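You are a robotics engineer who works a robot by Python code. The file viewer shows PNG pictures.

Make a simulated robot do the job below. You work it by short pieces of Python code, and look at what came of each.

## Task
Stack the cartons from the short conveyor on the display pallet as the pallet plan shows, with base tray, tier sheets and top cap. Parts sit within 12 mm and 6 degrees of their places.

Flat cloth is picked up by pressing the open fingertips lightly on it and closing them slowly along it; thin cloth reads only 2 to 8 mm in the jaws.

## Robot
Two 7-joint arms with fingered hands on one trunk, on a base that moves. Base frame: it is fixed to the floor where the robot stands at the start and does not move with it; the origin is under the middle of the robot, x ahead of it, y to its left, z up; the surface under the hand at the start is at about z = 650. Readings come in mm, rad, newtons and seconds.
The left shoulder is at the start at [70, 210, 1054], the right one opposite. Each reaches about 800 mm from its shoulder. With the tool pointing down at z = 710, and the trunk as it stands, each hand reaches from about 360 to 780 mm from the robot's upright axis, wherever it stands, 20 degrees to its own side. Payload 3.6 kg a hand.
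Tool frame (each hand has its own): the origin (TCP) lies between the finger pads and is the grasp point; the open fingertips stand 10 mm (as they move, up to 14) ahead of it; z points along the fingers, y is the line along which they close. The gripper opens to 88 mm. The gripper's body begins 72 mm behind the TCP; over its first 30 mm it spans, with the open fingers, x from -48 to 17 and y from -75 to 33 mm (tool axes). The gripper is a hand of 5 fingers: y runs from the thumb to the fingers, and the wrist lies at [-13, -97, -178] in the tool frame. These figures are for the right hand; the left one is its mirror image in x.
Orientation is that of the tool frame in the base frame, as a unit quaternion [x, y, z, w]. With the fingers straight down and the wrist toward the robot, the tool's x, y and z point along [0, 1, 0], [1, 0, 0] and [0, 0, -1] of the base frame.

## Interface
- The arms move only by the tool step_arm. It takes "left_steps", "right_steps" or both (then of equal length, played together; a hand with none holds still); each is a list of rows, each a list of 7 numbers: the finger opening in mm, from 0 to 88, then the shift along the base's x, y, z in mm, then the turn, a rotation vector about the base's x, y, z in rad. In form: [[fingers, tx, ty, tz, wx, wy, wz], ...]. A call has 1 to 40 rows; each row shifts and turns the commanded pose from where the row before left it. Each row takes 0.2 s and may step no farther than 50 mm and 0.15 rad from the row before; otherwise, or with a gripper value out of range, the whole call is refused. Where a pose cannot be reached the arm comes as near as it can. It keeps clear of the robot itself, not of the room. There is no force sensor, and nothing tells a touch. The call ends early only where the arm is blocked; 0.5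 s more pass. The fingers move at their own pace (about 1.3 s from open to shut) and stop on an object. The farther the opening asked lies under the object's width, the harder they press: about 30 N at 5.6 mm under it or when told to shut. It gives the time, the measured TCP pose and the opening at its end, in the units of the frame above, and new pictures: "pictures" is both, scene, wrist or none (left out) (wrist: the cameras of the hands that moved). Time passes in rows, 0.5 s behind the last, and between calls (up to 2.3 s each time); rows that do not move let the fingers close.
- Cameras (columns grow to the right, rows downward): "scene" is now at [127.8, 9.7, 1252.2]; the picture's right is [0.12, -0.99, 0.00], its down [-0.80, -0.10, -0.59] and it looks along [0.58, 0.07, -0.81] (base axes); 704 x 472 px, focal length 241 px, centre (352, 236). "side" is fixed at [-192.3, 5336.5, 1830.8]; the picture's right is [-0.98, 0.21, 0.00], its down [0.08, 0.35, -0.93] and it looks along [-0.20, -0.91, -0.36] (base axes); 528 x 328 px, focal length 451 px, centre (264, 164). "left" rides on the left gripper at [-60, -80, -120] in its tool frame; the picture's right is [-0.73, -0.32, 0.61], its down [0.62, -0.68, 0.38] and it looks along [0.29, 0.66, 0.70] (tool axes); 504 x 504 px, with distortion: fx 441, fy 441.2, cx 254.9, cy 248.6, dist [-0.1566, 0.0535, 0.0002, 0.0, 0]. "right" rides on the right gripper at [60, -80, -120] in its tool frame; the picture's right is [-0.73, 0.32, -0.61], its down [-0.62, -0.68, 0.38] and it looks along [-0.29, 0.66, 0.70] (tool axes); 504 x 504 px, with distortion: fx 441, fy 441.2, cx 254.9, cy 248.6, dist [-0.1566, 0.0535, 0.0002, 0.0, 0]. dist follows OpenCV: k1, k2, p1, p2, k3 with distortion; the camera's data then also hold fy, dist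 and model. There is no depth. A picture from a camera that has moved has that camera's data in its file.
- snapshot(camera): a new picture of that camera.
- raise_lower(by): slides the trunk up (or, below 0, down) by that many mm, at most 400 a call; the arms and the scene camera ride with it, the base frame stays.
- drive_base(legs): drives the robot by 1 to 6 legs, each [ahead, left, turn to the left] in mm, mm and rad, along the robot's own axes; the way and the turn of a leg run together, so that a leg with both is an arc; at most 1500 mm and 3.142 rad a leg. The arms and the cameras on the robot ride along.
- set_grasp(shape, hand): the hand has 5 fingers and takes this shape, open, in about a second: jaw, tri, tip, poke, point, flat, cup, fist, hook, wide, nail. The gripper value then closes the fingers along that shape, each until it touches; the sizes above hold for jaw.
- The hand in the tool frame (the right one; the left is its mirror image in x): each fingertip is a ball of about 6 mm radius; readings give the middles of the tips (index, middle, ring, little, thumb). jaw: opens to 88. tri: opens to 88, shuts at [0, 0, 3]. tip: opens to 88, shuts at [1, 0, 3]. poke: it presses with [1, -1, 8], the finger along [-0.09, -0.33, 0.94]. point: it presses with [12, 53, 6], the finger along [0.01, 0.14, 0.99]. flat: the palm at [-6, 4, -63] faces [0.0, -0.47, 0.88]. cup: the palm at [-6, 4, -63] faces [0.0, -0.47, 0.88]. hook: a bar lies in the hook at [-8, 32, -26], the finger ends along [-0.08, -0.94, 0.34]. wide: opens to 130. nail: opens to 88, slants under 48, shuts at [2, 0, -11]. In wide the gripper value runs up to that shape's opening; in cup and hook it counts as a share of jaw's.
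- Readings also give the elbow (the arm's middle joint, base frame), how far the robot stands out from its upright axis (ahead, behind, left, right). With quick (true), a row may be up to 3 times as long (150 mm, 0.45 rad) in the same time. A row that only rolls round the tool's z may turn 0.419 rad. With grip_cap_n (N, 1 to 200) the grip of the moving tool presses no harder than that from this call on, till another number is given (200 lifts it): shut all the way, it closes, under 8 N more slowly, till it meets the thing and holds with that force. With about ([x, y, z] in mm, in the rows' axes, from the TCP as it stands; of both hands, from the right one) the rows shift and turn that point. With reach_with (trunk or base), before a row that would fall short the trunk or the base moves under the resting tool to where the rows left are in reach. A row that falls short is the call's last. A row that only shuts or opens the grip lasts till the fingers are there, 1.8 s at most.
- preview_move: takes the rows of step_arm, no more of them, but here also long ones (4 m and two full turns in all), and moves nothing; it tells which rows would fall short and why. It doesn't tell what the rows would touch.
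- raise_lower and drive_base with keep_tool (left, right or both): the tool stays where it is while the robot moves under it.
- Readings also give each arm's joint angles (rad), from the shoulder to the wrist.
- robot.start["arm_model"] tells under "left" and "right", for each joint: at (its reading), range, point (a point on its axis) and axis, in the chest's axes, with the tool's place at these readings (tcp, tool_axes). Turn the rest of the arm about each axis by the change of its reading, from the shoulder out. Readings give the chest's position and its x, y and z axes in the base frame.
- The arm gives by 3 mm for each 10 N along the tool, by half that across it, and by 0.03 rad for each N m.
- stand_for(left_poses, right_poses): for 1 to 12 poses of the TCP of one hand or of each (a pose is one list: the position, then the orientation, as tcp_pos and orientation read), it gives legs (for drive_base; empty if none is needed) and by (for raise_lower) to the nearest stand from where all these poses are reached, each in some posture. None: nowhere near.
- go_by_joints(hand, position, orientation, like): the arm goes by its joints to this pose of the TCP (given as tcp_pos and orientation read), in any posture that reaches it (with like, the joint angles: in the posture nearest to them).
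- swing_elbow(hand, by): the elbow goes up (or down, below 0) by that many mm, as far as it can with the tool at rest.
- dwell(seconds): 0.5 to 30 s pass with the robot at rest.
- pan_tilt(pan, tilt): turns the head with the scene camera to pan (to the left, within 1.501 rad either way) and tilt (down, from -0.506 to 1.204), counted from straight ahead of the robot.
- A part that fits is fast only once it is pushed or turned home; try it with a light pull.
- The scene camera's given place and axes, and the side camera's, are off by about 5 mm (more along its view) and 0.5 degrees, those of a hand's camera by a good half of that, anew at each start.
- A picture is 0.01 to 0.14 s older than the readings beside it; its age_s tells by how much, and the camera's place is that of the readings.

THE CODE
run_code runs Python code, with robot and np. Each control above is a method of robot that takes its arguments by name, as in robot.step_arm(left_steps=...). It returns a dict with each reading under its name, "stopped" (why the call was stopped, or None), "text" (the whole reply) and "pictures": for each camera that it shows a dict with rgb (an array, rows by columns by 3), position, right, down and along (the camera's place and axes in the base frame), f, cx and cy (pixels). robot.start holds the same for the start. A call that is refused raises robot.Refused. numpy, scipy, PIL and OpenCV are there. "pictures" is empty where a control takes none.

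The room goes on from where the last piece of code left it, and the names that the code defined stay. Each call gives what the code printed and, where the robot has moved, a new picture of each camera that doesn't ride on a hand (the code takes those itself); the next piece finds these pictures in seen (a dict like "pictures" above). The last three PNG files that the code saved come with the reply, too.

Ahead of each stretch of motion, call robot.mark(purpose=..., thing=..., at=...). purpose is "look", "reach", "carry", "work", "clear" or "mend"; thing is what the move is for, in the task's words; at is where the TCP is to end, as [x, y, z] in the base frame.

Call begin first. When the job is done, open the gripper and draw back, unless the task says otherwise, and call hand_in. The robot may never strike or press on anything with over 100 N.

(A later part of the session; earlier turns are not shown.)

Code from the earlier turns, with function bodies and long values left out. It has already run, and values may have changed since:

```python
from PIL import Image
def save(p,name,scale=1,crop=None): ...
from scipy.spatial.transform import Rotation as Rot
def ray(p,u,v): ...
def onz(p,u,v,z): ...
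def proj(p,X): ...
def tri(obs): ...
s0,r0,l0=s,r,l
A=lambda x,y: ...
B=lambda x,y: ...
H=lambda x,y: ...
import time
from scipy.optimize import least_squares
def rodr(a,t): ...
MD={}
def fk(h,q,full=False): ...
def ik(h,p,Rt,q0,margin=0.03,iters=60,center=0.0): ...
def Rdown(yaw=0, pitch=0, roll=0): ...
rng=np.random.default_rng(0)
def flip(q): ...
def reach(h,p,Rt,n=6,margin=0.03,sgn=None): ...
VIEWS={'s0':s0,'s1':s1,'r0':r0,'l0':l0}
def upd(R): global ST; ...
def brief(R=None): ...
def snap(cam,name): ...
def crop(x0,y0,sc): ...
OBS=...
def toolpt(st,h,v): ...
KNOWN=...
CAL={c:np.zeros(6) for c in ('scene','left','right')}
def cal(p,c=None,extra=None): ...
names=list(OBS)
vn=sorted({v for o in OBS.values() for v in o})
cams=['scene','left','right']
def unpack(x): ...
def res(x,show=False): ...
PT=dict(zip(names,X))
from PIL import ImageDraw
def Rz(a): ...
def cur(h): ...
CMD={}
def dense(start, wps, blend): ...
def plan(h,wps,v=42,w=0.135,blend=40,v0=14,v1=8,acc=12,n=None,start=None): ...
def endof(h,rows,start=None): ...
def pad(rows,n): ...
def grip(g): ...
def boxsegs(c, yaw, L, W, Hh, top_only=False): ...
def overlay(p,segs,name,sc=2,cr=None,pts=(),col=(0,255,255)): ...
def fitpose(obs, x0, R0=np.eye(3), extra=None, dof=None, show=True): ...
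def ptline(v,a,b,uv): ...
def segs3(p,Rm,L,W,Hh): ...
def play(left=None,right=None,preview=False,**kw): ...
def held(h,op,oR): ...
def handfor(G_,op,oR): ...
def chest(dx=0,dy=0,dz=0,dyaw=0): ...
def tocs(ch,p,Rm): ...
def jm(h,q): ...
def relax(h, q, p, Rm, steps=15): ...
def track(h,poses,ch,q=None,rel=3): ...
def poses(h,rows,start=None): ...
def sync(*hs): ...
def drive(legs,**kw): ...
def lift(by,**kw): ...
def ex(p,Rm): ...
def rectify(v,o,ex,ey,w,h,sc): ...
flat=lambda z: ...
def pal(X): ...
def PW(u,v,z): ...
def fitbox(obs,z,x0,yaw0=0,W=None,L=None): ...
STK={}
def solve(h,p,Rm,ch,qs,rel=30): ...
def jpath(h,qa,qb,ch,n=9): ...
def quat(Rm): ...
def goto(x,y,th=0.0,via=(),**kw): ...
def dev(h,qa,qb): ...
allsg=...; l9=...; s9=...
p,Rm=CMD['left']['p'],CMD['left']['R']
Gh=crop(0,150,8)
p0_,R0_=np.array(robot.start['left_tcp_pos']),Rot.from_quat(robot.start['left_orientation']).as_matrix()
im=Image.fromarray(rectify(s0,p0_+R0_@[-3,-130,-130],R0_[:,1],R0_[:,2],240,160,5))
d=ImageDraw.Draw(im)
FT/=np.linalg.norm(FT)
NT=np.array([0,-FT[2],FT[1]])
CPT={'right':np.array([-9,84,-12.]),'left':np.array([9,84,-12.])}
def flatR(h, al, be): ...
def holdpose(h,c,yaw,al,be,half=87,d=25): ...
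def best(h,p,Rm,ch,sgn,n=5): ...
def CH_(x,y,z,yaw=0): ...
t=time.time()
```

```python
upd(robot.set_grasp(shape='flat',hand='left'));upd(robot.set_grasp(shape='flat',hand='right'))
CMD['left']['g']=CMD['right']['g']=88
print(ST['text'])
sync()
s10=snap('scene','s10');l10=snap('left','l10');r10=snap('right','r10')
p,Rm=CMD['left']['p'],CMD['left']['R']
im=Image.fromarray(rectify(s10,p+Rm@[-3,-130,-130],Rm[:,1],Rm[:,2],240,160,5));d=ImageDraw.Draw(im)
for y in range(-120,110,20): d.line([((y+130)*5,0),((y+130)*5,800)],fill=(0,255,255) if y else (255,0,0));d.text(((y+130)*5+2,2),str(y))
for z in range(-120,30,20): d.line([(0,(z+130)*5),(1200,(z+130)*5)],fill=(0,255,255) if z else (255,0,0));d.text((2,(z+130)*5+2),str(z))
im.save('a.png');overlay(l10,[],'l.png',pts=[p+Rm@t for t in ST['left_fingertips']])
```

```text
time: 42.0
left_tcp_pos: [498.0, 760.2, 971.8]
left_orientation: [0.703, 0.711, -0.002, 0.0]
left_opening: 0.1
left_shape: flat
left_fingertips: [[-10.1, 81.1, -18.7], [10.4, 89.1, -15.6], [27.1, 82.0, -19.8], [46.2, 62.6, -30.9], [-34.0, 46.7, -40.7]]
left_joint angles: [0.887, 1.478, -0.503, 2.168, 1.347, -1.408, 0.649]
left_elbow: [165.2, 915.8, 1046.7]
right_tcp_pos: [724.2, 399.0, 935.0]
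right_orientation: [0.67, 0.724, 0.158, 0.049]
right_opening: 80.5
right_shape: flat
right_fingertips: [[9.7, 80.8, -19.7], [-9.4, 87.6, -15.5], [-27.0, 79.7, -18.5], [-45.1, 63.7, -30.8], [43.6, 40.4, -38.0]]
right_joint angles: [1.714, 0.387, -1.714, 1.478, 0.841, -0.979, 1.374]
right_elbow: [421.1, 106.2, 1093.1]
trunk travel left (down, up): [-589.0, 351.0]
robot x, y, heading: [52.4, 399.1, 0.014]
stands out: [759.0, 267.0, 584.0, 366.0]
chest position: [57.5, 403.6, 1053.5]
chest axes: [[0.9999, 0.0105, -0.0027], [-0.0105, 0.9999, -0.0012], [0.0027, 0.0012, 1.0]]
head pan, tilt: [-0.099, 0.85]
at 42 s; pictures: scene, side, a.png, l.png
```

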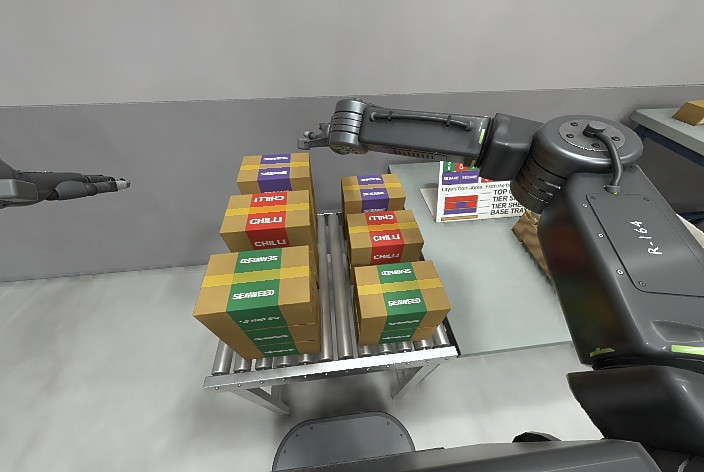

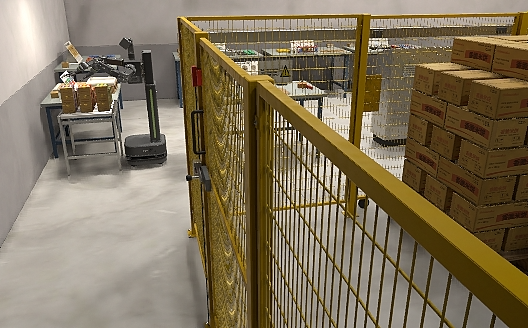

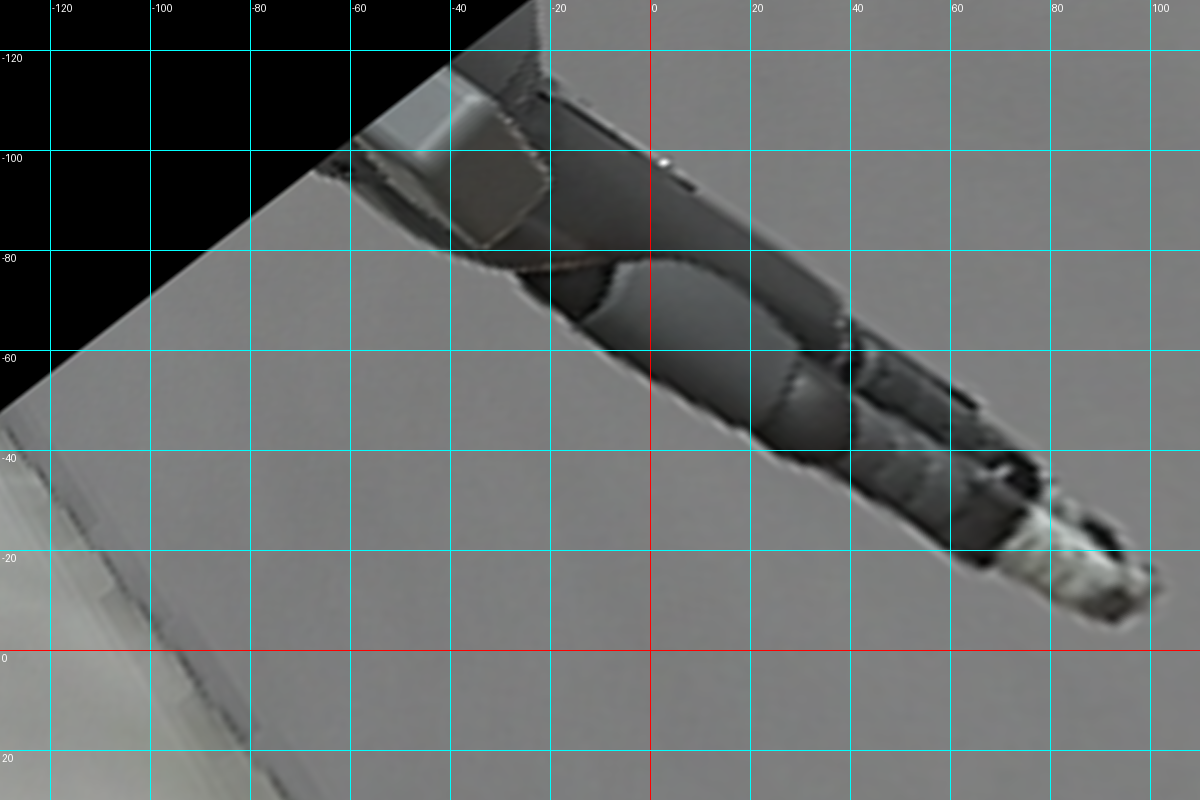

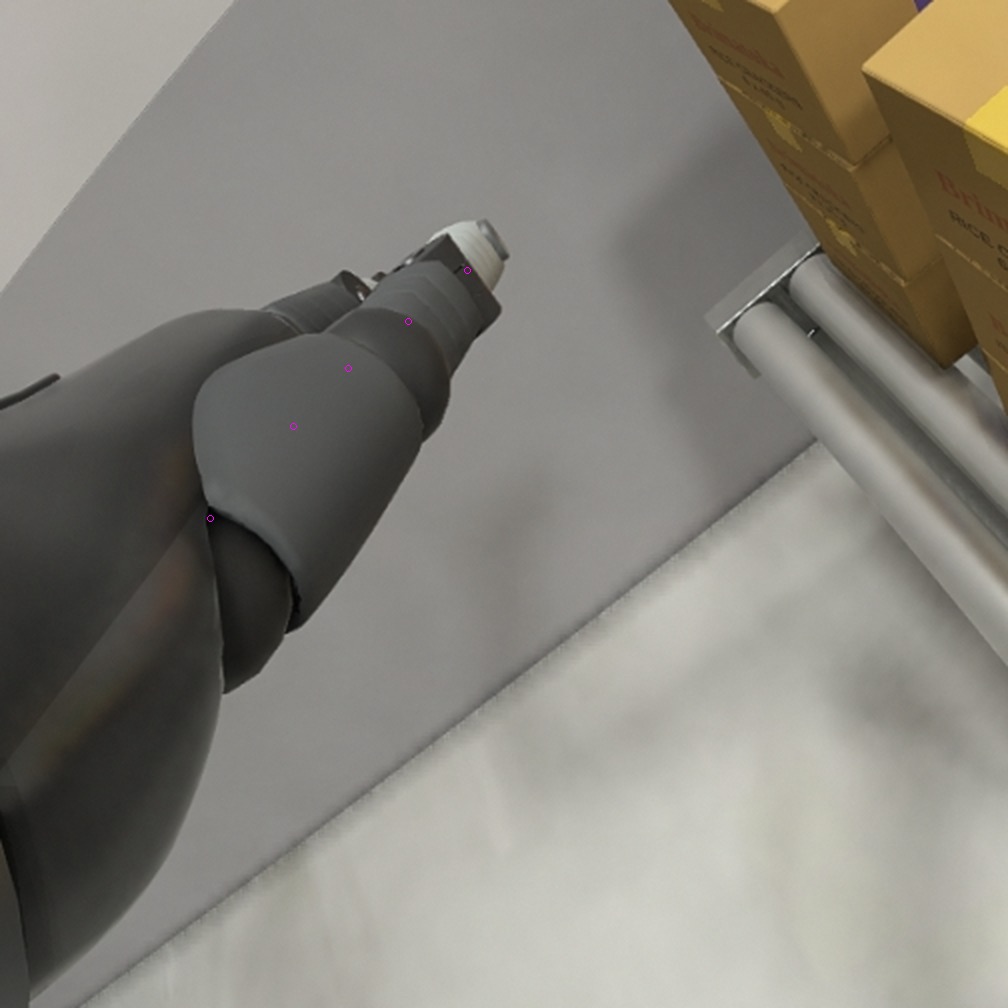

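```python
TIPS={'right':np.array([[10,81,-19.2],[-10,88.4,-15.5],[-27,80.8,-19.1],[-45.6,63.1,-30.8],[41,42,-38.5]])}
TIPS['left']=TIPS['right']*[-1,1,1]
def holdpose(h,c,yaw,al,be=0.0,half=87,d=28,du=0):
    # c: centre of the carton's top; half: distance of the pad surface from the centre
    sgn=1 if h=='right' else -1
    R0=flatR(h,al,be);T=TIPS[h]@R0.T
    ref=np.array([T[:3,0].mean()-4*np.sin(al)/0.39,T[:3,1].mean()+sgn*6,T[1,2]])
    return np.array(c,float)+Rz(yaw)@(np.array([du,-sgn*half,-d])-ref),Rz(yaw)@R0
QS={}
def quickm(h,p,Rm,ch,key=None):
    pc,Rc=tocs(ch,p,Rm)
    if np.linalg.norm(pc+Rc@[-13 if h=='right' else 13,-97,-178]-MD[h]['pt'][1])>600: return -1,None
    bq=None;bm=-1
    for qs in ([1.2,0.7,-1.0,1.4,-1.4,0.8,-0.8],[1.6,0.7,-1.8,1.8,-2.0,1.0,0.6],[0.4,0.5,-0.5,1.8,-2.0,0.8,-1.5]):
        qs=np.array(qs)
        q,ep,er=ik(h,pc,Rc,qs,0.0,30)
        if ep<1 and er<0.005 and q[5]>-0.2:
            q=relax(h,q,pc,Rc,10);m=jm(h,q).min()
            if m>bm: bq,bm=q,m
            if bm>0.1: break
    return bm,bq
t=time.time()
for nm,c in (('L1 back',[597,0,827]),('L2 front',[481,0,914]),('L3 back',[597,0,1001])):
  for al in (0.1,0.4):
    res_=[]
    for zt in (c[2]+280,c[2]+400):
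      for bx in (20,110):
        for by,ps in ((0,0),(150,0),(300,0),(100,-0.35),(250,-0.35),(400,-0.35),(250,-0.7),(400,-0.7)):
            ch=CH_(bx,by,zt,ps)
            ml,_=quickm('left',*holdpose('left',c,-np.pi/2,al),ch)
            mr=quickm('right',*holdpose('right',c,-np.pi/2,al),ch)[0] if ml>0 else -1
            res_.append((round(min(ml,mr),2),round(ml,2),round(mr,2),zt,bx,by,ps))
    res_.sort(reverse=True);print(nm,al)
    for r_ in res_[:6]: print('   ',[float(x) for x in r_])
print(time.time()-t)
```

```text
L1 back 0.1
    [0.08, 0.08, 0.34, 1227.0, 110.0, 250.0, -0.7]
    [0.07, 0.07, 0.33, 1107.0, 110.0, 250.0, -0.7]
    [0.06, 0.06, 0.29, 1227.0, 110.0, 100.0, -0.35]
    [0.05, 0.05, 0.35, 1107.0, 110.0, 100.0, -0.35]
    [-1.0, -1.0, -1.0, 1227.0, 110.0, 400.0, -0.35]
    [-1.0, -1.0, -1.0, 1227.0, 110.0, 400.0, -0.7]
L1 back 0.4
    [0.24, 0.24, 0.25, 1227.0, 110.0, 250.0, -0.7]
    [0.22, 0.22, 0.28, 1107.0, 110.0, 250.0, -0.7]
    [0.16, 0.18, 0.16, 1107.0, 110.0, 100.0, -0.35]
    [0.12, 0.18, 0.12, 1227.0, 110.0, 100.0, -0.35]
    [-1.0, -1.0, -1.0, 1227.0, 110.0, 400.0, -0.35]
    [-1.0, -1.0, -1.0, 1227.0, 110.0, 400.0, -0.7]
L2 front 0.1
    [0.24, 0.24, 0.28, 1194.0, 110.0, 250.0, -0.7]
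    [0.23, 0.27, 0.23, 1314.0, 110.0, 250.0, -0.7]
    [0.2, 0.27, 0.2, 1314.0, 110.0, 100.0, -0.35]
    [0.19, 0.19, 0.19, 1194.0, 110.0, 0.0, 0.0]
    [0.17, 0.23, 0.17, 1314.0, 110.0, 0.0, 0.0]
    [0.17, 0.17, 0.32, 1314.0, 20.0, 250.0, -0.7]
L2 front 0.4
    [0.29, 0.31, 0.29, 1194.0, 110.0, 250.0, -0.7]
    [0.26, 0.28, 0.26, 1194.0, 110.0, 400.0, -0.7]
    [0.24, 0.28, 0.24, 1314.0, 20.0, 250.0, -0.7]
    [0.23, 0.23, 0.29, 1194.0, 20.0, 250.0, -0.7]
    [0.21, 0.31, 0.21, 1314.0, 110.0, 400.0, -0.7]
    [0.18, 0.38, 0.18, 1314.0, 110.0, 250.0, -0.7]
L3 back 0.1
    [0.08, 0.08, 0.34, 1401.0, 110.0, 250.0, -0.7]
    [0.07, 0.07, 0.33, 1281.0, 110.0, 250.0, -0.7]
    [0.06, 0.06, 0.29, 1401.0, 110.0, 100.0, -0.35]
    [0.05, 0.05, 0.35, 1281.0, 110.0, 100.0, -0.35]
    [-1.0, -1.0, -1.0, 1401.0, 110.0, 400.0, -0.35]
    [-1.0, -1.0, -1.0, 1401.0, 110.0, 400.0, -0.7]
L3 back 0.4
    [0.24, 0.24, 0.25, 1401.0, 110.0, 250.0, -0.7]
    [0.22, 0.22, 0.28, 1281.0, 110.0, 250.0, -0.7]
    [0.16, 0.18, 0.16, 1281.0, 110.0, 100.0, -0.35]
    [0.12, 0.18, 0.12, 1401.0, 110.0, 100.0, -0.35]
    [-1.0, -1.0, -1.0, 1401.0, 110.0, 400.0, -0.35]
    [-1.0, -1.0, -1.0, 1401.0, 110.0, 400.0, -0.7]
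2.9159066677093506
at 42 s; pictures: none, as the robot has not moved
```

```python
AL,BE=0.35,-0.08
def both(c,yaw,ch,al=None,**k):
    al=AL if al is None else al
    return [round(float(quickm(h,*holdpose(h,c,yaw,al,BE,**k),ch)[0]),2) for h in ('left','right')]
c,yw=STK['seaL']
for zt in (1150,1200,1250,1300):
    for bx,by in ((52,399),(0,399),(0,526),(-40,480)):
        ch=CH_(bx,by,zt)
        print(zt,bx,by,[both(c+[0,0,dz],yw,ch,al) for al in (0.2,0.35) for dz in (0,90)])
print('carry pose')
for zt in (1150,1200,1250,1300):
    print(zt,[both([533,122,z],-0.87,CH_(0,0,zt)) for z in (827,900,1010)])
```

```text
1150 52 399 [[0.06, 0.36], [0.07, 0.36], [-1.0, 0.26], [-1.0, 0.26]]
1150 0 399 [[0.25, 0.4], [0.2, 0.37], [0.13, 0.37], [0.13, 0.37]]
1150 0 526 [[0.28, 0.32], [0.28, 0.31], [0.16, 0.2], [0.16, 0.2]]
1150 -40 480 [[0.34, 0.38], [0.28, 0.34], [0.28, 0.38], [0.27, 0.36]]
1200 52 399 [[0.1, 0.38], [0.05, 0.35], [0.0, 0.31], [-1.0, 0.25]]
1200 0 399 [[0.29, 0.41], [0.24, 0.39], [0.18, 0.37], [0.12, 0.38]]
1200 0 526 [[0.32, 0.36], [0.27, 0.31], [0.21, 0.25], [0.15, 0.18]]
1200 -40 480 [[0.37, 0.4], [0.32, 0.37], [0.32, 0.39], [0.26, 0.37]]
1250 52 399 [[0.18, 0.38], [0.06, 0.36], [0.09, 0.31], [-1.0, 0.27]]
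1250 0 399 [[0.36, 0.41], [0.25, 0.4], [0.26, 0.37], [0.14, 0.37]]
1250 0 526 [[0.38, 0.39], [0.28, 0.32], [0.29, 0.32], [0.17, 0.21]]
1250 -40 480 [[0.41, 0.42], [0.35, 0.39], [0.4, 0.4], [0.28, 0.38]]
1300 52 399 [[0.28, 0.38], [0.11, 0.38], [0.21, 0.3], [0.02, 0.32]]
1300 0 399 [[0.45, 0.42], [0.3, 0.41], [0.37, 0.38], [0.19, 0.37]]
1300 0 526 [[0.42, 0.44], [0.33, 0.37], [0.35, 0.42], [0.23, 0.26]]
1300 -40 480 [[0.47, 0.46], [0.38, 0.41], [0.49, 0.45], [0.34, 0.39]]
carry pose
1150 [[0.25, 0.28], [0.22, 0.29], [0.17, 0.31]]
1200 [[0.28, 0.27], [0.24, 0.28], [0.2, 0.31]]
1250 [[0.29, 0.25], [0.26, 0.28], [0.22, 0.29]]
1300 [[0.28, 0.27], [0.29, 0.27], [0.23, 0.28]]
at 42 s; pictures: none, as the robot has not moved
```

```python
AL=0.25
ch=chest(dz=196)
PRE={}
for h in ('left','right'):
    p_,R_=holdpose(h,c+[20,0,85],yw,AL,BE,half=87+35)
    m,q=quickm(h,p_,R_,ch);qa=np.array(ST[h+'_joint angles']);PRE[h]=(p_,R_,q)
    print(h,p_.round(),m,q.round(2),dev(h,qa,q));jpath(h,qa,q,ch)
```

```text
left [ 436.  594. 1025.] 0.10727050663195703 [ 1.08  1.41 -1.28  2.41 -1.78  1.07 -0.59] (np.float64(201.0), np.float64(0.0))
0.0 tcp [ 495.  759. 1169.] z [ 0. -0. -1.] elb [ 169.  918. 1242.] wr [ 398.  770. 1347.]
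0.12 tcp [ 560.  769. 1200.] z [ 0.4   0.24 -0.88] elb [ 172.  918. 1239.] wr [ 402.  760. 1326.]
0.25 tcp [ 597.  751. 1245.] z [ 0.74  0.37 -0.56] elb [ 175.  917. 1237.] wr [ 404.  749. 1306.]
0.38 tcp [ 603.  702. 1283.] z [ 0.94  0.3  -0.14] elb [ 177.  917. 1234.] wr [ 403.  738. 1286.]
0.5 tcp [ 580.  634. 1289.] z [0.97 0.01 0.23] elb [ 180.  916. 1231.] wr [ 401.  727. 1266.]
0.62 tcp [ 537.  570. 1254.] z [ 0.84 -0.4   0.38] elb [ 183.  915. 1228.] wr [ 397.  717. 1247.]
0.75 tcp [ 490.  536. 1183.] z [ 0.59 -0.76  0.26] elb [ 185.  915. 1226.] wr [ 392.  707. 1228.]
0.88 tcp [ 453.  544. 1097.] z [ 0.34 -0.94 -0.09] elb [ 188.  914. 1223.] wr [ 385.  698. 1211.]
1.0 tcp [ 436.  594. 1025.] z [ 0.17 -0.84 -0.52] elb [ 190.  913. 1221.] wr [ 376.  689. 1194.]
right [ 442.  458. 1025.] 0.28239705385982905 [ 1.63  0.5  -1.83  2.23 -2.    1.05  0.21] (np.float64(159.0), np.float64(0.0))
0.0 tcp [ 723.  398. 1132.] z [ 0.29  0.16 -0.94] elb [ 421.  107. 1288.] wr [ 581.  351. 1270.]
0.12 tcp [ 719.  445. 1165.] z [ 0.55  0.18 -0.82] elb [ 420.  103. 1284.] wr [ 561.  358. 1257.]
0.25 tcp [ 681.  496. 1187.] z [ 0.73  0.29 -0.62] elb [ 419.   99. 1280.] wr [ 539.  364. 1245.]
0.38 tcp [ 617.  537. 1188.] z [ 0.78  0.47 -0.42] elb [ 418.   95. 1277.] wr [ 516.  367. 1234.]
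0.5 tcp [ 544.  557. 1167.] z [ 0.69  0.68 -0.26] elb [ 417.   91. 1273.] wr [ 492.  369. 1223.]
0.62 tcp [ 480.  552. 1127.] z [ 0.5   0.84 -0.2 ] elb [ 416.   87. 1270.] wr [ 467.  369. 1214.]
0.75 tcp [ 439.  527. 1081.] z [ 0.28  0.93 -0.24] elb [ 414.   83. 1266.] wr [ 442.  368. 1206.]
0.88 tcp [ 428.  493. 1043.] z [ 0.13  0.92 -0.37] elb [ 413.   78. 1263.] wr [ 416.  364. 1199.]
1.0 tcp [ 442.  458. 1025.] z [ 0.1   0.85 -0.52] elb [ 411.   74. 1259.] wr [ 390.  359. 1194.]
at 42 s; pictures: none, as the robot has not moved
```

```python
def handpts(h,P,R_):
    m=[-1,1,1] if h=='left' else [1,1,1]
    return np.array([P+R_@t for t in list(TIPS[h])+[np.array(x)*m for x in ([60,-80,-120],[-13,-97,-178],[-6,4,-75],[-10,-40,-120],[-10,45,-50])]])
p_,R_=holdpose('left',c+[20,0,85],yw,AL,BE,half=87+60);m,q=quickm('left',p_,R_,ch);PRE['left']=(p_,R_,q)
qa=np.array(ST['left_joint angles']);print(dev('left',qa,q),m)
hr=handpts('right',*PRE['right'][:2]);dm=[]
for t in np.linspace(0,1,20):
    P,R2=fk('left',qa+(q-qa)*t);hl_=handpts('left',ch[0]+ch[1]@P,ch[1]@R2);dm.append(np.linalg.norm(hl_[:,None]-hr[None],axis=2).min())
print(min(dm))
if min(dm)>90:
    robot.mark(purpose="reach",thing="seaweed carton",at=list(holdpose('right',c,yw,AL,BE)[0]))
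    lift(196)
    for h in ('right','left'):
        p_,R_,q=PRE[h]
        upd(robot.go_by_joints(hand=h,position=[float(x) for x in p_],orientation=quat(R_),like=[float(x) for x in q]))
    sync();brief()
    s11=snap('scene','s11');r11=snap('right','r11');l11=snap('left','l11')
    overlay(r11,allsg(),'r.png');overlay(l11,allsg(),'l.png')
```

```text
(np.float64(188.0), np.float64(0.0)) 0.133503155815772
117.0903888519074
chest [57.4, 403.9, 1250.9]
left [ 434.9  618.7 1025. ] [ 0.041  0.871 -0.474  0.12 ] open 0.1 q [ 0.96  1.5  -1.16  2.39 -1.71  1.04 -0.7 ] elb [ 166.  916. 1224.]
right [ 441.4  458.5 1024.4] [ 0.869  0.077  0.099 -0.478] open 80.5 q [ 1.62  0.51 -1.8   2.24 -2.    1.07  0.2 ] elb [ 410.   70. 1256.]
base [52.4, 399.1, 0.014] chest [57.1, 404.5, 1246.9] t 52.7 stopped None
at 53 s; pictures: scene, side, r.png, l.png
```

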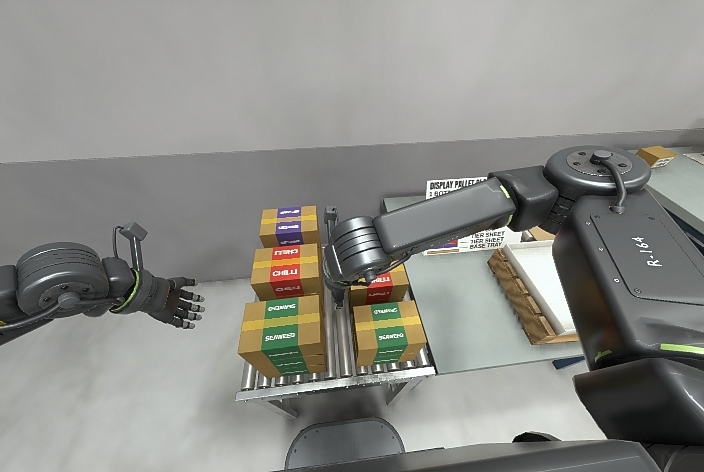

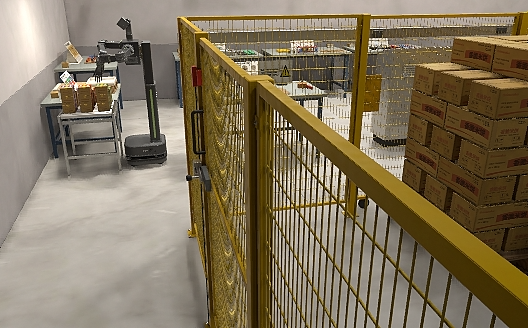

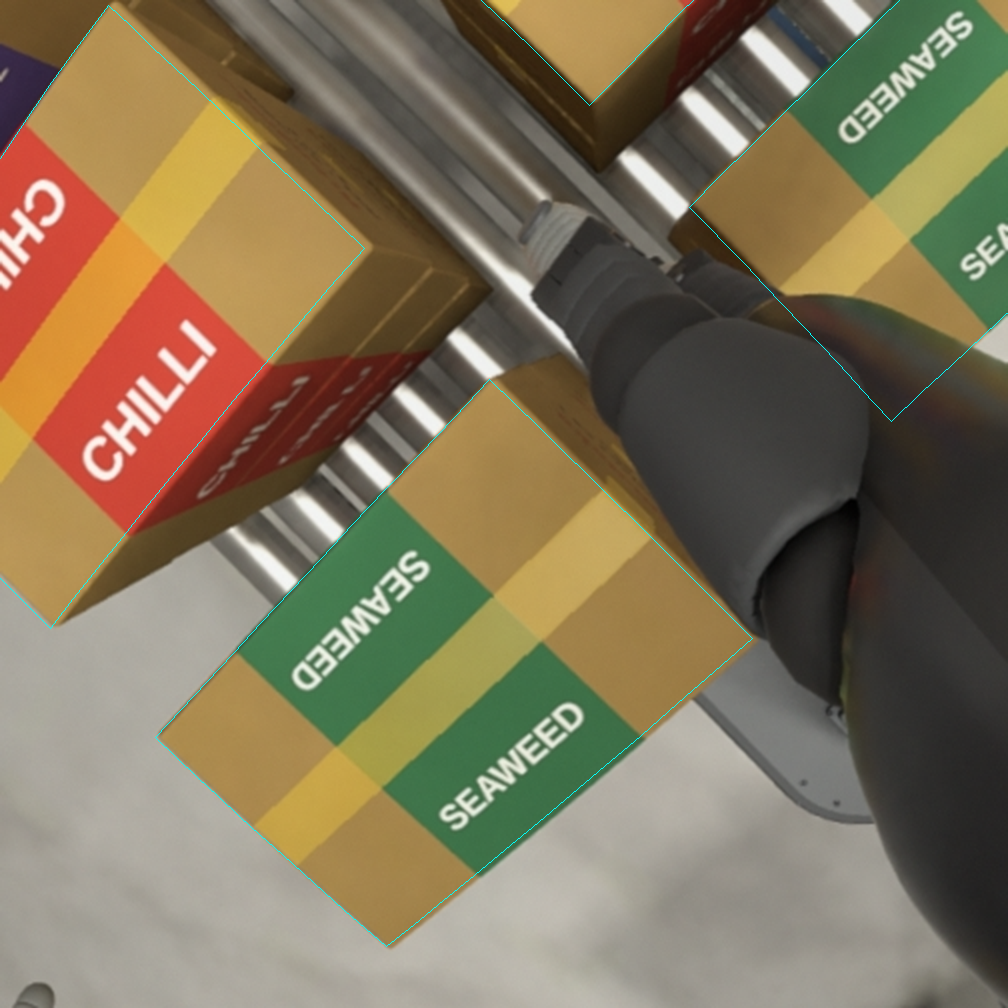

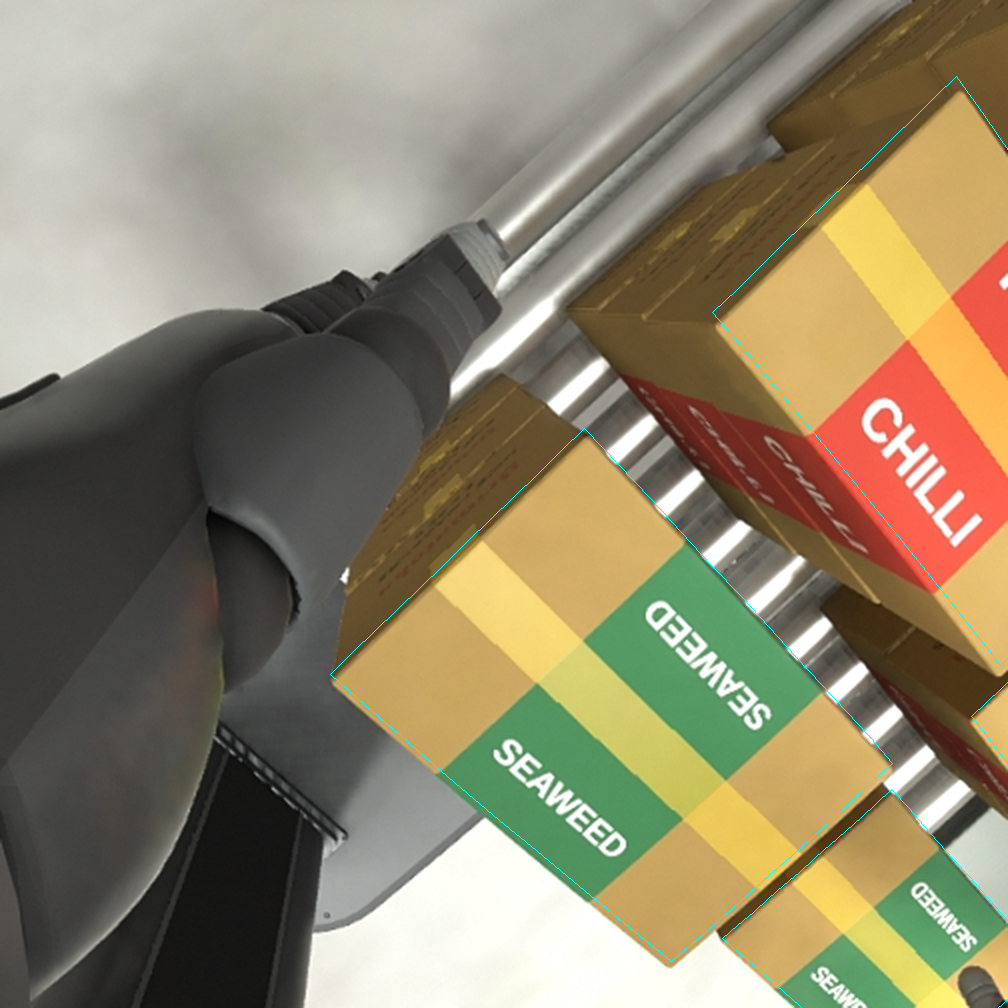

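```python
ims=[]
for v in (r11,l11,s11):
    ims.append(rectify(v,c+Rz(yw)@[66,100,0],Rz(yw)@[0,-1,0],Rz(yw)@[-1,0,0],200,132,3))
im=Image.fromarray(np.vstack(ims));d=ImageDraw.Draw(im)
for k in range(3):
    d.rectangle([(100-87)*3,k*396+(66-56.25)*3,(100+87)*3,k*396+(66+56.25)*3],outline=(0,255,255))
im.save('a.png')
for I in ims[:2]:
    I=I.astype(float)
    pr_=I[300:330].mean(0);g=np.linalg.norm(np.diff(pr_,axis=0),axis=1);pk=[i for i in range(3,len(g)-3) if g[i]==g[i-3:i+4].max() and g[i]>5];print('len',[round((i+.5)/3-100,1) for i in pk])
    pr_=I[:,90:150].mean(1);g=np.linalg.norm(np.diff(pr_,axis=0),axis=1);pk=[i for i in range(3,len(g)-3) if g[i]==g[i-3:i+4].max() and g[i]>4];print('wid',[round((i+.5)/3-66,1) for i in pk])
```

```text
len [-86.8, -38.5, -31.2, -22.8, -20.5, -15.8, -13.8, -11.8, -9.5, -6.8, -5.2, -1.2, 0.5, 4.5, 6.5, 8.5, 15.2, 17.2, 23.5, 25.8, 29.2, 31.5, 39.2, 88.8]
wid [-56.5, -9.2, 11.5, 58.2]
len [-85.5, -36.2, -28.5, -25.8, -23.5, -19.8, -17.5, -12.8, -11.2, -8.2, -6.5, -4.5, -2.2, -0.5, 1.8, 3.2, 7.8, 9.2, 11.5, 17.8, 20.2, 26.2, 28.8, 31.8, 34.5, 41.5, 89.5, 96.2]
wid [-54.8, -8.8, 12.2, 58.5]
at 53 s; pictures: a.png
```

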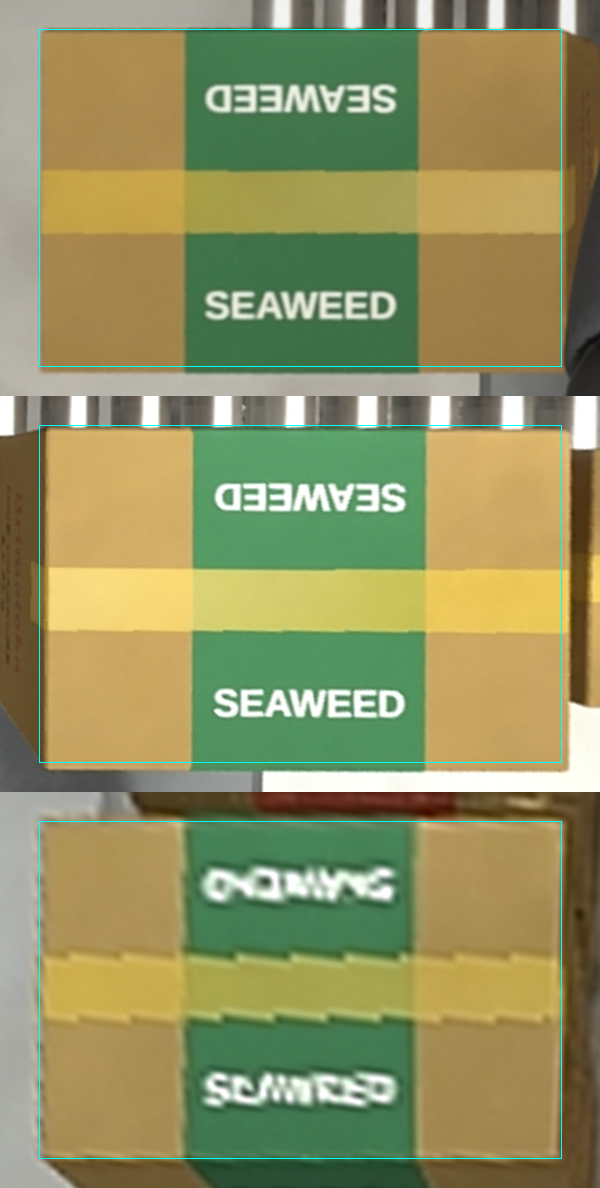

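```python
from scipy.ndimage import map_coordinates
CL,CW=174.5,113.7
COL=dict(card=(190,150,85),sea=(65,135,85),chi=(225,65,55),ses=(105,78,165),tape=(228,188,72))
def chroma(I): I=np.asarray(I,float)+5; return I/I.sum(-1,keepdims=True)
def topsamples(fl):
    S=[];cc=lambda k:chroma(COL[k]);mix=chroma(0.55*np.array(COL['tape'])+0.45*np.array(COL[fl]))
    for sg in (-1,1):
        for x in np.r_[np.linspace(-52,-15,6),np.linspace(15,52,6)]: S.append(([x,sg*38.8,0],[0,sg,0],cc('card')-cc(fl),'band'))
        for y in np.linspace(-33,33,7): S.append(([sg*10.4,y,0],[sg,0,0],cc(fl)-mix,'tape'))
        for y in np.r_[np.linspace(-80,-46,4),np.linspace(46,80,4)]: S.append(([sg*10.4,y,0],[sg,0,0],cc('card')-cc('tape'),'tape2'))
        for x in np.r_[np.linspace(-50,-16,4),np.linspace(16,50,4)]: S.append(([x,sg*CL/2,0],[0,sg,0],None,'end'))
        for y in np.linspace(-80,80,11): S.append(([sg*CW/2,y,0],[sg,0,0],None,'side'))
    return S
def measure(v,p,Rm,S,rng_mm):
    q=cal(v);I=v['rgb'].astype(float);out=[];hh,ww=I.shape[:2]
    for m,n,dc,kind in S:
        m=np.array(m,float);n=np.array(n,float);t=np.cross([0,0,1.],n) if abs(n[2])<.5 else None
        X=p+Rm@m
        if (X-q['position'])@q['along']<60: continue
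        Xc=(X-q['position']);
        if np.hypot(Xc@q['right'],Xc@q['down'])/(Xc@q['along'])>(1.8 if v['cam']=='scene' else 0.95): continue
        u0,un,ut=proj(q,[X,X+Rm@n,X+Rm@t]);tt=(ut-u0);tt/=np.linalg.norm(tt);nn=np.array([tt[1],-tt[0]]);k=(un-u0)@nn
        if k<0: nn=-nn;k=-k
        r_=max(rng_mm*k,1.5);s_=np.arange(-r_-2.5,r_+2.51,0.25)
        P=u0+s_[:,None,None]*nn+np.array([-1.5,0,1.5])[None,:,None]*tt
        if P.min()<1 or P[...,0].max()>ww-2 or P[...,1].max()>hh-2: continue
        pr=np.stack([map_coordinates(I[...,ch_],[P[...,1],P[...,0]],order=1).mean(1) for ch_ in range(3)],1)
        ker=np.arange(-8,9)/4.;ker=-ker*np.exp(-ker**2/2/0.8**2);ker/=np.abs(ker).sum()/2
        if dc is not None:
            g=np.convolve(chroma(pr)@dc/(dc@dc),ker,'valid');thr=0.25
        else:
            g=np.linalg.norm(np.stack([np.convolve(pr[:,j],ker,'valid') for j in range(3)],1),axis=1)/80;thr=0.15
        ss=s_[8:-8];i=np.argmax(g*(1-0.3*(ss/r_)**2))
        if i in (0,len(g)-1) or g[i]<thr: continue
        if pr[8+i].max()<75: continue
        den=g[i-1]-2*g[i]+g[i+1];o=ss[i]+(0.125*(g[i-1]-g[i+1])/den if den<0 else 0)
        out.append((m,u0+np.clip(o,-r_,r_)*nn,nn,(0.35 if v['cam']=='scene' else 0.6)*(1 if dc is not None else 1.8)))
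    return [np.array(a) for a in zip(*out)] if out else None
def eres(q,p,Rm,M): return ((proj(q,p+M[0]@Rm.T)-M[1])*M[2]).sum(1)/M[3]
def efit(views,p,Rm,fl,z=None,ranges=(9,4,2),S=None,quiet=False):
    S=S or topsamples(fl);p=np.array(p,float)
    for rg in ranges:
        Ms=[(cal(v),measure(v,p,Rm,S,rg)) for v in views];Ms=[(q,M) for q,M in Ms if M is not None]
        def f(x):
            R2=Rot.from_rotvec(x[3:]/100).as_matrix()@Rm;p2=p+x[:3]
            o=[eres(q,p2,R2,M) for q,M in Ms]+[x/15]
            if z is not None: o.append([(p2[2]-z)*20,R2[2,0]*2000,R2[2,1]*2000])
            return np.concatenate(o)
        so=least_squares(f,np.zeros(6),loss='cauchy',f_scale=rg*0.8)
        r_=f(so.x);p=p+so.x[:3];Rm=Rot.from_rotvec(so.x[3:]/100).as_matrix()@Rm
    if not quiet: print('  fit n',[len(M[0]) for q,M in Ms],'median res',np.median(np.abs(r_)).round(2))
    return p,Rm
def yawof(Rm): return float(np.arctan2(Rm[1,0],Rm[0,0]))
EV=['s0','s9','s11','l0','l11','r11','r9','l9']
keys=list(STK)
for it,rg in enumerate((4,2.5)):
    MS=[(v,k,measure(VIEWS[v],STK[k][0],Rz(STK[k][1]),topsamples(k[:3]),rg)) for v in EV for k in keys]
    MS=[m for m in MS if m[2] is not None and len(m[2][0])>12]
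    vn2=sorted(set(vn)|set(EV));pn=[n for n in names if n[:3] not in('chi','ses','sea')]
    def res2(x):
        cc=x[:18].reshape(3,6);e=x[18:18+6*len(vn2)].reshape(-1,6);o=18+6*len(vn2)
        b=x[o:o+18].reshape(6,3);z2,z3,sl,sw=x[o+18:o+22];X=x[o+22:].reshape(-1,3)
        P={v:cal(VIEWS[v],cc[cams.index(VIEWS[v]['cam'])],e[i]) for i,v in enumerate(vn2)};out=[]
        for n,Xi in zip(pn,X):
            for v,uv in OBS[n].items(): out.append((proj(P[v],Xi)[0]-uv)/(0.4 if v[0]=='s' else 0.6))
        for v,Xk,uv in KNOWN: out.append((proj(P[v],Xk)[0]-uv)/0.8)
        for v,k,M in MS:
            i=keys.index(k);out.append(eres(P[v],np.array([b[i,0],b[i,1],z2 if k[3]=='R' else z3]),Rz(b[i,2])@np.diag([sw,sl,1]),M)/2)
        out.append((cc/np.array([[5,5,7,.008,.008,.008],[3,3,4,.005,.005,.005],[3,3,4,.005,.005,.005]])).ravel())
        out.append((e/np.array([.6,.6,.6,.002,.002,.002])).ravel())
        g=lambda n:X[pn.index(n)]
        for grp in (['pal_bl','pal_br','pal_fr','pal_fl'],['pal_fl0','pal_fr0','table_fl','table_bl','board_bl'],['tray_fl','tray_fr','tray_br','tray_bl']):
            z=np.array([g(n)[2] for n in grp]);out.append((z-z.mean())/0.7)
        out.append((g('pal_fl')-g('pal_fl0'))[:2]/0.7);out.append((g('pal_fr')-g('pal_fr0'))[:2]/0.7)
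        return np.concatenate(out)
    x0=np.r_[np.concatenate([CAL[k] for k in cams]),np.zeros(6*len(vn2)),np.array([[*STK[k][0][:2],STK[k][1]] for k in keys]).ravel(),818.2,902,1,1,np.array([PT[n] for n in pn]).ravel()]
    so=least_squares(res2,x0,loss='soft_l1',x_scale='jac',max_nfev=25);x=so.x;o=18+6*len(vn2)
    for i,k in enumerate(cams): CAL[k]=x[6*i:6*i+6].copy()
    z2,z3,sl,sw=x[o+18:o+22]
    for i,k in enumerate(keys): STK[k]=(np.array([x[o+3*i],x[o+3*i+1],z2 if k[3]=='R' else z3]),x[o+3*i+2])
    PT.update(dict(zip(pn,x[o+22:].reshape(-1,3))))
print(CAL,z2,z3,CL*sl,CW*sw,len(MS));print(dict(zip(vn2,x[18:o].reshape(-1,6).round(3).tolist())))
for k,(p,y) in STK.items(): print(k,p.round(1),round(y,3))
print({k:PT[k].round(1) for k in pn if k[:3] in('pal','tra','tab','she')})
```

```text
{'scene': array([ 6.698, -2.529, 10.321, -0.004,  0.009, -0.002]), 'left': array([-2.856,  0.33 ,  0.904, -0.005, -0.001, -0.003]), 'right': array([ 1.532,  1.671,  6.944,  0.005,  0.002, -0.003])} 820.7500846403912 905.4842842873265 171.4890107711824 113.82079890292319 30
{'l0': [-0.099, -0.247, 0.282, -0.0, -0.0, 0.0], 'l11': [-0.124, -0.004, -0.089, 0.0, -0.0, -0.001], 'l3': [0.14, 0.269, -0.151, -0.001, 0.001, 0.0], 'l9': [0.0, -0.0, 0.0, 0.0, 0.0, -0.0], 'r0': [-0.209, -0.348, 0.171, 0.002, -0.001, -0.001], 'r11': [-0.113, 0.014, -0.367, -0.001, -0.0, 0.001], 'r3': [0.118, -0.007, -0.176, 0.0, 0.0, -0.0], 'r9': [0.271, 0.434, 0.526, -0.001, 0.001, -0.0], 's0': [-0.131, 0.566, -0.159, 0.001, -0.001, 0.0], 's1': [-0.135, 0.033, -0.29, -0.0, -0.001, -0.001], 's11': [0.305, -0.077, 0.397, -0.0, 0.001, 0.001], 's2': [0.069, 0.002, 0.246, -0.0, -0.001, -0.001], 's3': [0.075, -0.51, 0.437, -0.001, 0.002, 0.001], 's9': [-0.1, -0.014, -0.695, -0.0, 0.001, 0.0]}
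sesR [756.1 275.2 820.8] 0.027
chiR [591.9 271.2 820.8] 0.023
seaR [427.  267.2 820.8] 0.025
seaL [421.5 525.4 905.5] 0.04
chiL [585.8 529.1 905.5] 0.041
sesL [749.7 533.  905.5] 0.047
{'pal_bl': array([ 703.1, -211.4,  738.4]), 'pal_br': array([ 694.1, -614.2,  738.6]), 'pal_fr': array([ 376.9, -606.4,  738.4]), 'pal_fl': array([ 384. , -205.4,  738.5]), 'pal_fl0': array([ 384.1, -205.3,  649.2]), 'pal_fr0': array([ 376.5, -606.6,  649. ]), 'tray_fl': array([ 784.8, -427. ,  729.7]), 'tray_fr': array([ 792.6, -799.4,  729.6]), 'tray_br': array([1104.7, -791.2,  729.8]), 'tray_bl': array([1098.4, -418.1,  729.6]), 'sheet_fr': array([ 753.2, -789.7,  688.4]), 'table_fl': array([332.2, 115.5, 648.5]), 'table_bl': array([1126.8,  135.7,  649. ])}
at 53 s; pictures: none, as the robot has not moved
```

```python
BH,TH=38.8,10.4
def remodel(m,bh,hl_,hw_):
    m=m.copy()
    a=np.abs(np.abs(m[:,1])-38.8)<1e-6;m[a,1]=np.sign(m[a,1])*bh
    a=np.abs(np.abs(m[:,1])-CL/2)<1e-6;m[a,1]=np.sign(m[a,1])*hl_
    a=np.abs(np.abs(m[:,0])-CW/2)<1e-6;m[a,0]=np.sign(m[a,0])*hw_
    return m
MS=[(v,k,measure(VIEWS[v],STK[k][0],Rz(STK[k][1]),topsamples(k[:3]),2.5)) for v in EV for k in keys]
MS=[m for m in MS if m[2] is not None and len(m[2][0])>12]
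def res2(x):
    cc=x[:18].reshape(3,6);e=x[18:18+6*len(vn2)].reshape(-1,6);o=18+6*len(vn2)
    b=x[o:o+18].reshape(6,3);z2,z3,bh,a1,a2=x[o+18:o+23];X=x[o+23:].reshape(-1,3)
    P={v:cal(VIEWS[v],cc[cams.index(VIEWS[v]['cam'])],e[i]) for i,v in enumerate(vn2)};out=[]
    for n,Xi in zip(pn,X):
        for v,uv in OBS[n].items(): out.append((proj(P[v],Xi)[0]-uv)/(0.4 if v[0]=='s' else 0.6))
    for v,Xk,uv in KNOWN: out.append((proj(P[v],Xk)[0]-uv)/0.8)
    for v,k,M in MS:
        i=keys.index(k);out.append(eres(P[v],np.array([b[i,0],b[i,1],z2 if k[3]=='R' else z3]),Rz(b[i,2]),[remodel(M[0],bh,a1,a2)]+M[1:])/2)
    out.append((cc/np.array([[5,5,7,.008,.008,.008],[3,3,4,.005,.005,.005],[3,3,4,.005,.005,.005]])).ravel())
    out.append((e/np.array([.6,.6,.6,.002,.002,.002])).ravel())
    g=lambda n:X[pn.index(n)]
    for grp in (['pal_bl','pal_br','pal_fr','pal_fl'],['pal_fl0','pal_fr0','table_fl','table_bl','board_bl'],['tray_fl','tray_fr','tray_br','tray_bl']):
        z=np.array([g(n)[2] for n in grp]);out.append((z-z.mean())/0.7)
    out.append((g('pal_fl')-g('pal_fl0'))[:2]/0.7);out.append((g('pal_fr')-g('pal_fr0'))[:2]/0.7)
    return np.concatenate(out)
x0=np.r_[np.concatenate([CAL[k] for k in cams]),np.zeros(6*len(vn2)),np.array([[*STK[k][0][:2],STK[k][1]] for k in keys]).ravel(),820,904,38.4,86.5,56.8,np.array([PT[n] for n in pn]).ravel()]
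so=least_squares(res2,x0,loss='soft_l1',x_scale='jac',max_nfev=40);x=so.x;o=18+6*len(vn2)
for i,k in enumerate(cams): CAL[k]=x[6*i:6*i+6].copy()
z2,z3,bh,a1,a2=x[o+18:o+23]
for i,k in enumerate(keys): STK[k]=(np.array([x[o+3*i],x[o+3*i+1],z2 if k[3]=='R' else z3]),x[o+3*i+2])
PT.update(dict(zip(pn,x[o+23:].reshape(-1,3))))
print(CAL,z2,z3,bh,2*a1,2*a2,so.status)
for k,(p,y) in STK.items(): print(k,p.round(1),round(y,3))
print({k:PT[k].round(1) for k in pn if k[:3] in('pal','tra','tab','she')})
overlay(r11,sum([boxsegs(p,y,2*a1,2*a2,z3-z2) for p,y in STK.values()],[]),'r.png');overlay(l11,sum([boxsegs(p,y,2*a1,2*a2,z3-z2) for p,y in STK.values()],[]),'l.png')
```

```text
{'scene': array([ 6.337, -2.527, 10.729, -0.004,  0.01 , -0.002]), 'left': array([-2.632,  0.639,  1.174, -0.005, -0.001, -0.003]), 'right': array([ 1.618,  2.166,  6.918,  0.006,  0.001, -0.003])} 821.1786911529107 905.8545999790223 37.81648288135658 172.01163337324772 112.98225471377066 2
sesR [755.4 275.3 821.2] 0.026
chiR [591.4 271.3 821.2] 0.022
seaR [426.9 267.4 821.2] 0.025
seaL [421.5 525.1 905.9] 0.04
chiL [585.4 528.7 905.9] 0.041
sesL [748.9 532.5 905.9] 0.044
{'pal_bl': array([ 703.3, -211.1,  738. ]), 'pal_br': array([ 694.3, -614. ,  738.1]), 'pal_fr': array([ 377.1, -606.1,  738. ]), 'pal_fl': array([ 384.3, -205. ,  738.1]), 'pal_fl0': array([ 384.4, -204.9,  648.7]), 'pal_fr0': array([ 376.7, -606.3,  648.6]), 'tray_fl': array([ 785. , -426.6,  729.2]), 'tray_fr': array([ 792.8, -799. ,  729.2]), 'tray_br': array([1104.9, -790.9,  729.3]), 'tray_bl': array([1099.1, -417.6,  729.2]), 'sheet_fr': array([ 753.4, -789.4,  687.9]), 'table_fl': array([332.5, 116. , 648.1]), 'table_bl': array([1127.2,  136.2,  648.6])}
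at 53 s; pictures: r.png, l.png
```

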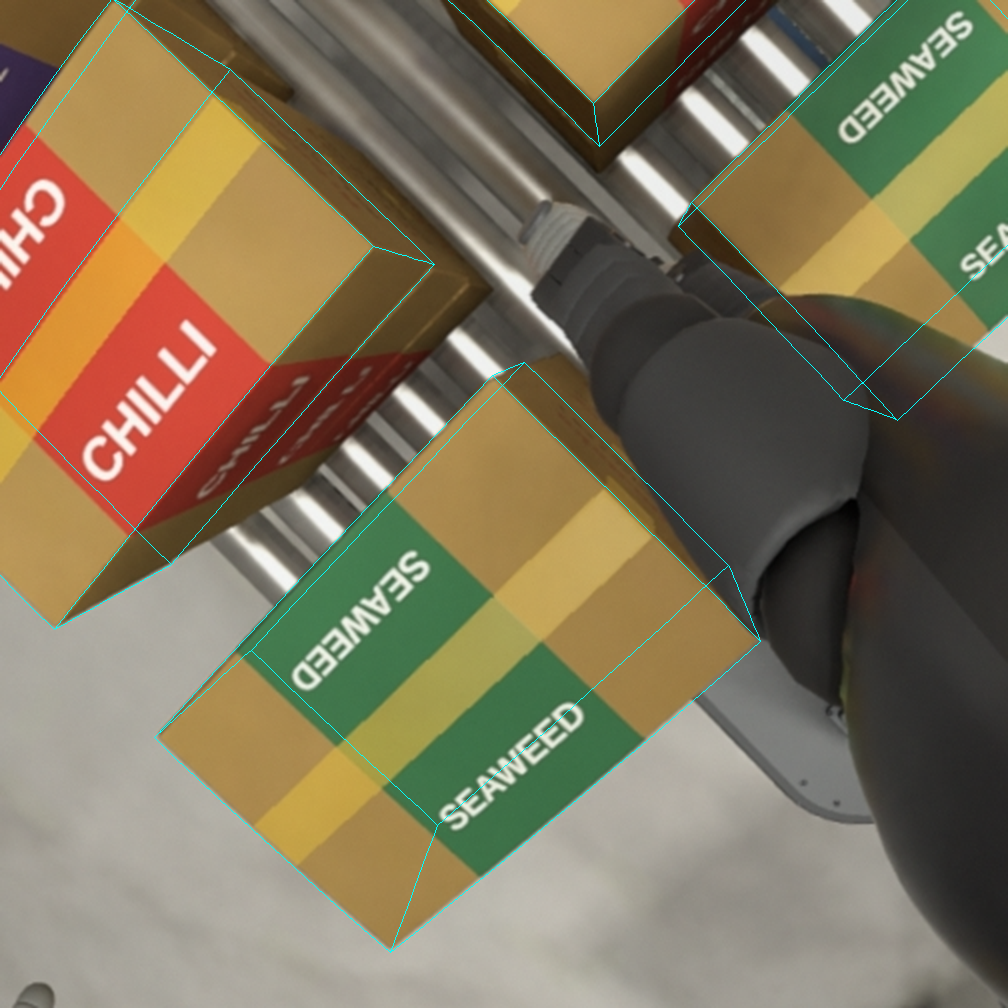

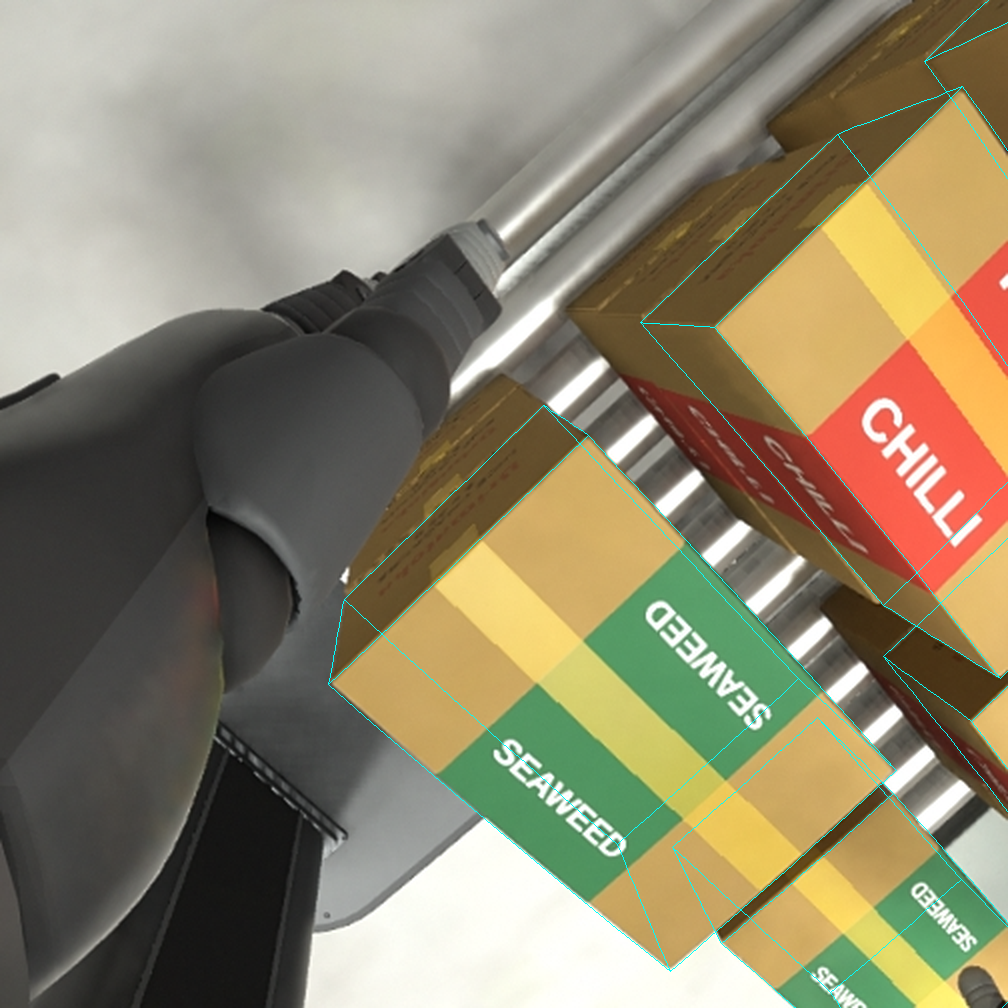

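```python
CL,CW,CH=172.,113.,85.
def topsamples(fl):
    S=[];cc=lambda k:chroma(COL[k]);mix=chroma(0.55*np.array(COL['tape'])+0.45*np.array(COL[fl]))
    for sg in (-1,1):
        for x in np.r_[np.linspace(-52,-15,6),np.linspace(15,52,6)]: S.append(([x,sg*37.8,0],[0,sg,0],cc('card')-cc(fl),'band'))
        for y in np.linspace(-32,32,7): S.append(([sg*10.3,y,0],[sg,0,0],cc(fl)-mix,'tape'))
        for y in np.r_[np.linspace(-79,-46,4),np.linspace(46,79,4)]: S.append(([sg*10.3,y,0],[sg,0,0],cc('card')-cc('tape'),'tape2'))
        for x in np.r_[np.linspace(-50,-16,4),np.linspace(16,50,4)]: S.append(([x,sg*CL/2,0],[0,sg,0],None,'end'))
        for y in np.linspace(-79,79,11): S.append(([sg*CW/2,y,0],[sg,0,0],None,'side'))
    return S
HS=('left','right')
def plan2(W,**k):
    r={h:plan(h,W[h],**k) for h in W};n=max(len(x) for x in r.values())
    return {h:plan(h,W[h],n=n,**k) for h in W}
def tipsfn(h):
    t=np.array(ST[h+'_fingertips']);return np.c_[t[:,0],t@FT,t@NT].round(1)
c,yw=STK['seaL']
W={h:[holdpose(h,c+[0,0,50],yw,AL,BE,half=86+18),holdpose(h,c,yw,AL,BE,half=86+12)] for h in HS}
rows=plan2(W,v=30,blend=30,v1=14)
st={h:endof(h,rows[h]) for h in HS}
for h in HS: rows[h]+=plan(h,[holdpose(h,c,yw,AL,BE,half=86-4)],v=7,v0=7,v1=3,start=st[h],n=3)
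R=play(**rows,preview=True)
if R['text'].startswith('every'):
    play(**rows)
    for h in HS: print(tipsfn(h))
    r12=snap('right','r12');l12=snap('left','l12')
    p2,R2=efit([r12,l12],c,Rz(yw),'sea');print(p2-c,Rot.from_matrix(R2@Rz(yw).T).as_rotvec())
    Image.fromarray(np.hstack([l12['rgb'],r12['rgb']])).save('a.png')
```

```text
['every row is in reach']
left at [416.1 555.8 942.9] err [-0.6  3.  -1.4] [0.004 0.002 0.001] open 0.1 q [ 0.78  1.26 -1.28  2.4  -2.16  1.01 -0.41] rows 8
right at [418.6 497.4 947.4] err [-0.3  0.3  3.1] [-0.004  0.002  0.   ] open 80.5 q [ 1.42  0.34 -1.89  2.14 -2.26  1.08  0.34] rows 8
[[ -9.8  60.9 -57. ]
 [  9.4  69.9 -57.3]
 [ 26.9  62.5 -56.8]
 [ 45.8  41.4 -59. ]
 [-34.   22.  -57.9]]
[[ 10.2  62.  -56.2]
 [ -9.3  70.5 -56.8]
 [-27.   63.  -55.6]
 [-46.3  41.6 -57.7]
 [ 33.7  22.7 -57.3]]
  fit n [71, 71] median res 1.03
[-1.796  1.884  0.751] [-0.003 -0.003 -0.002]
at 55 s; pictures: scene, side, a.png
```

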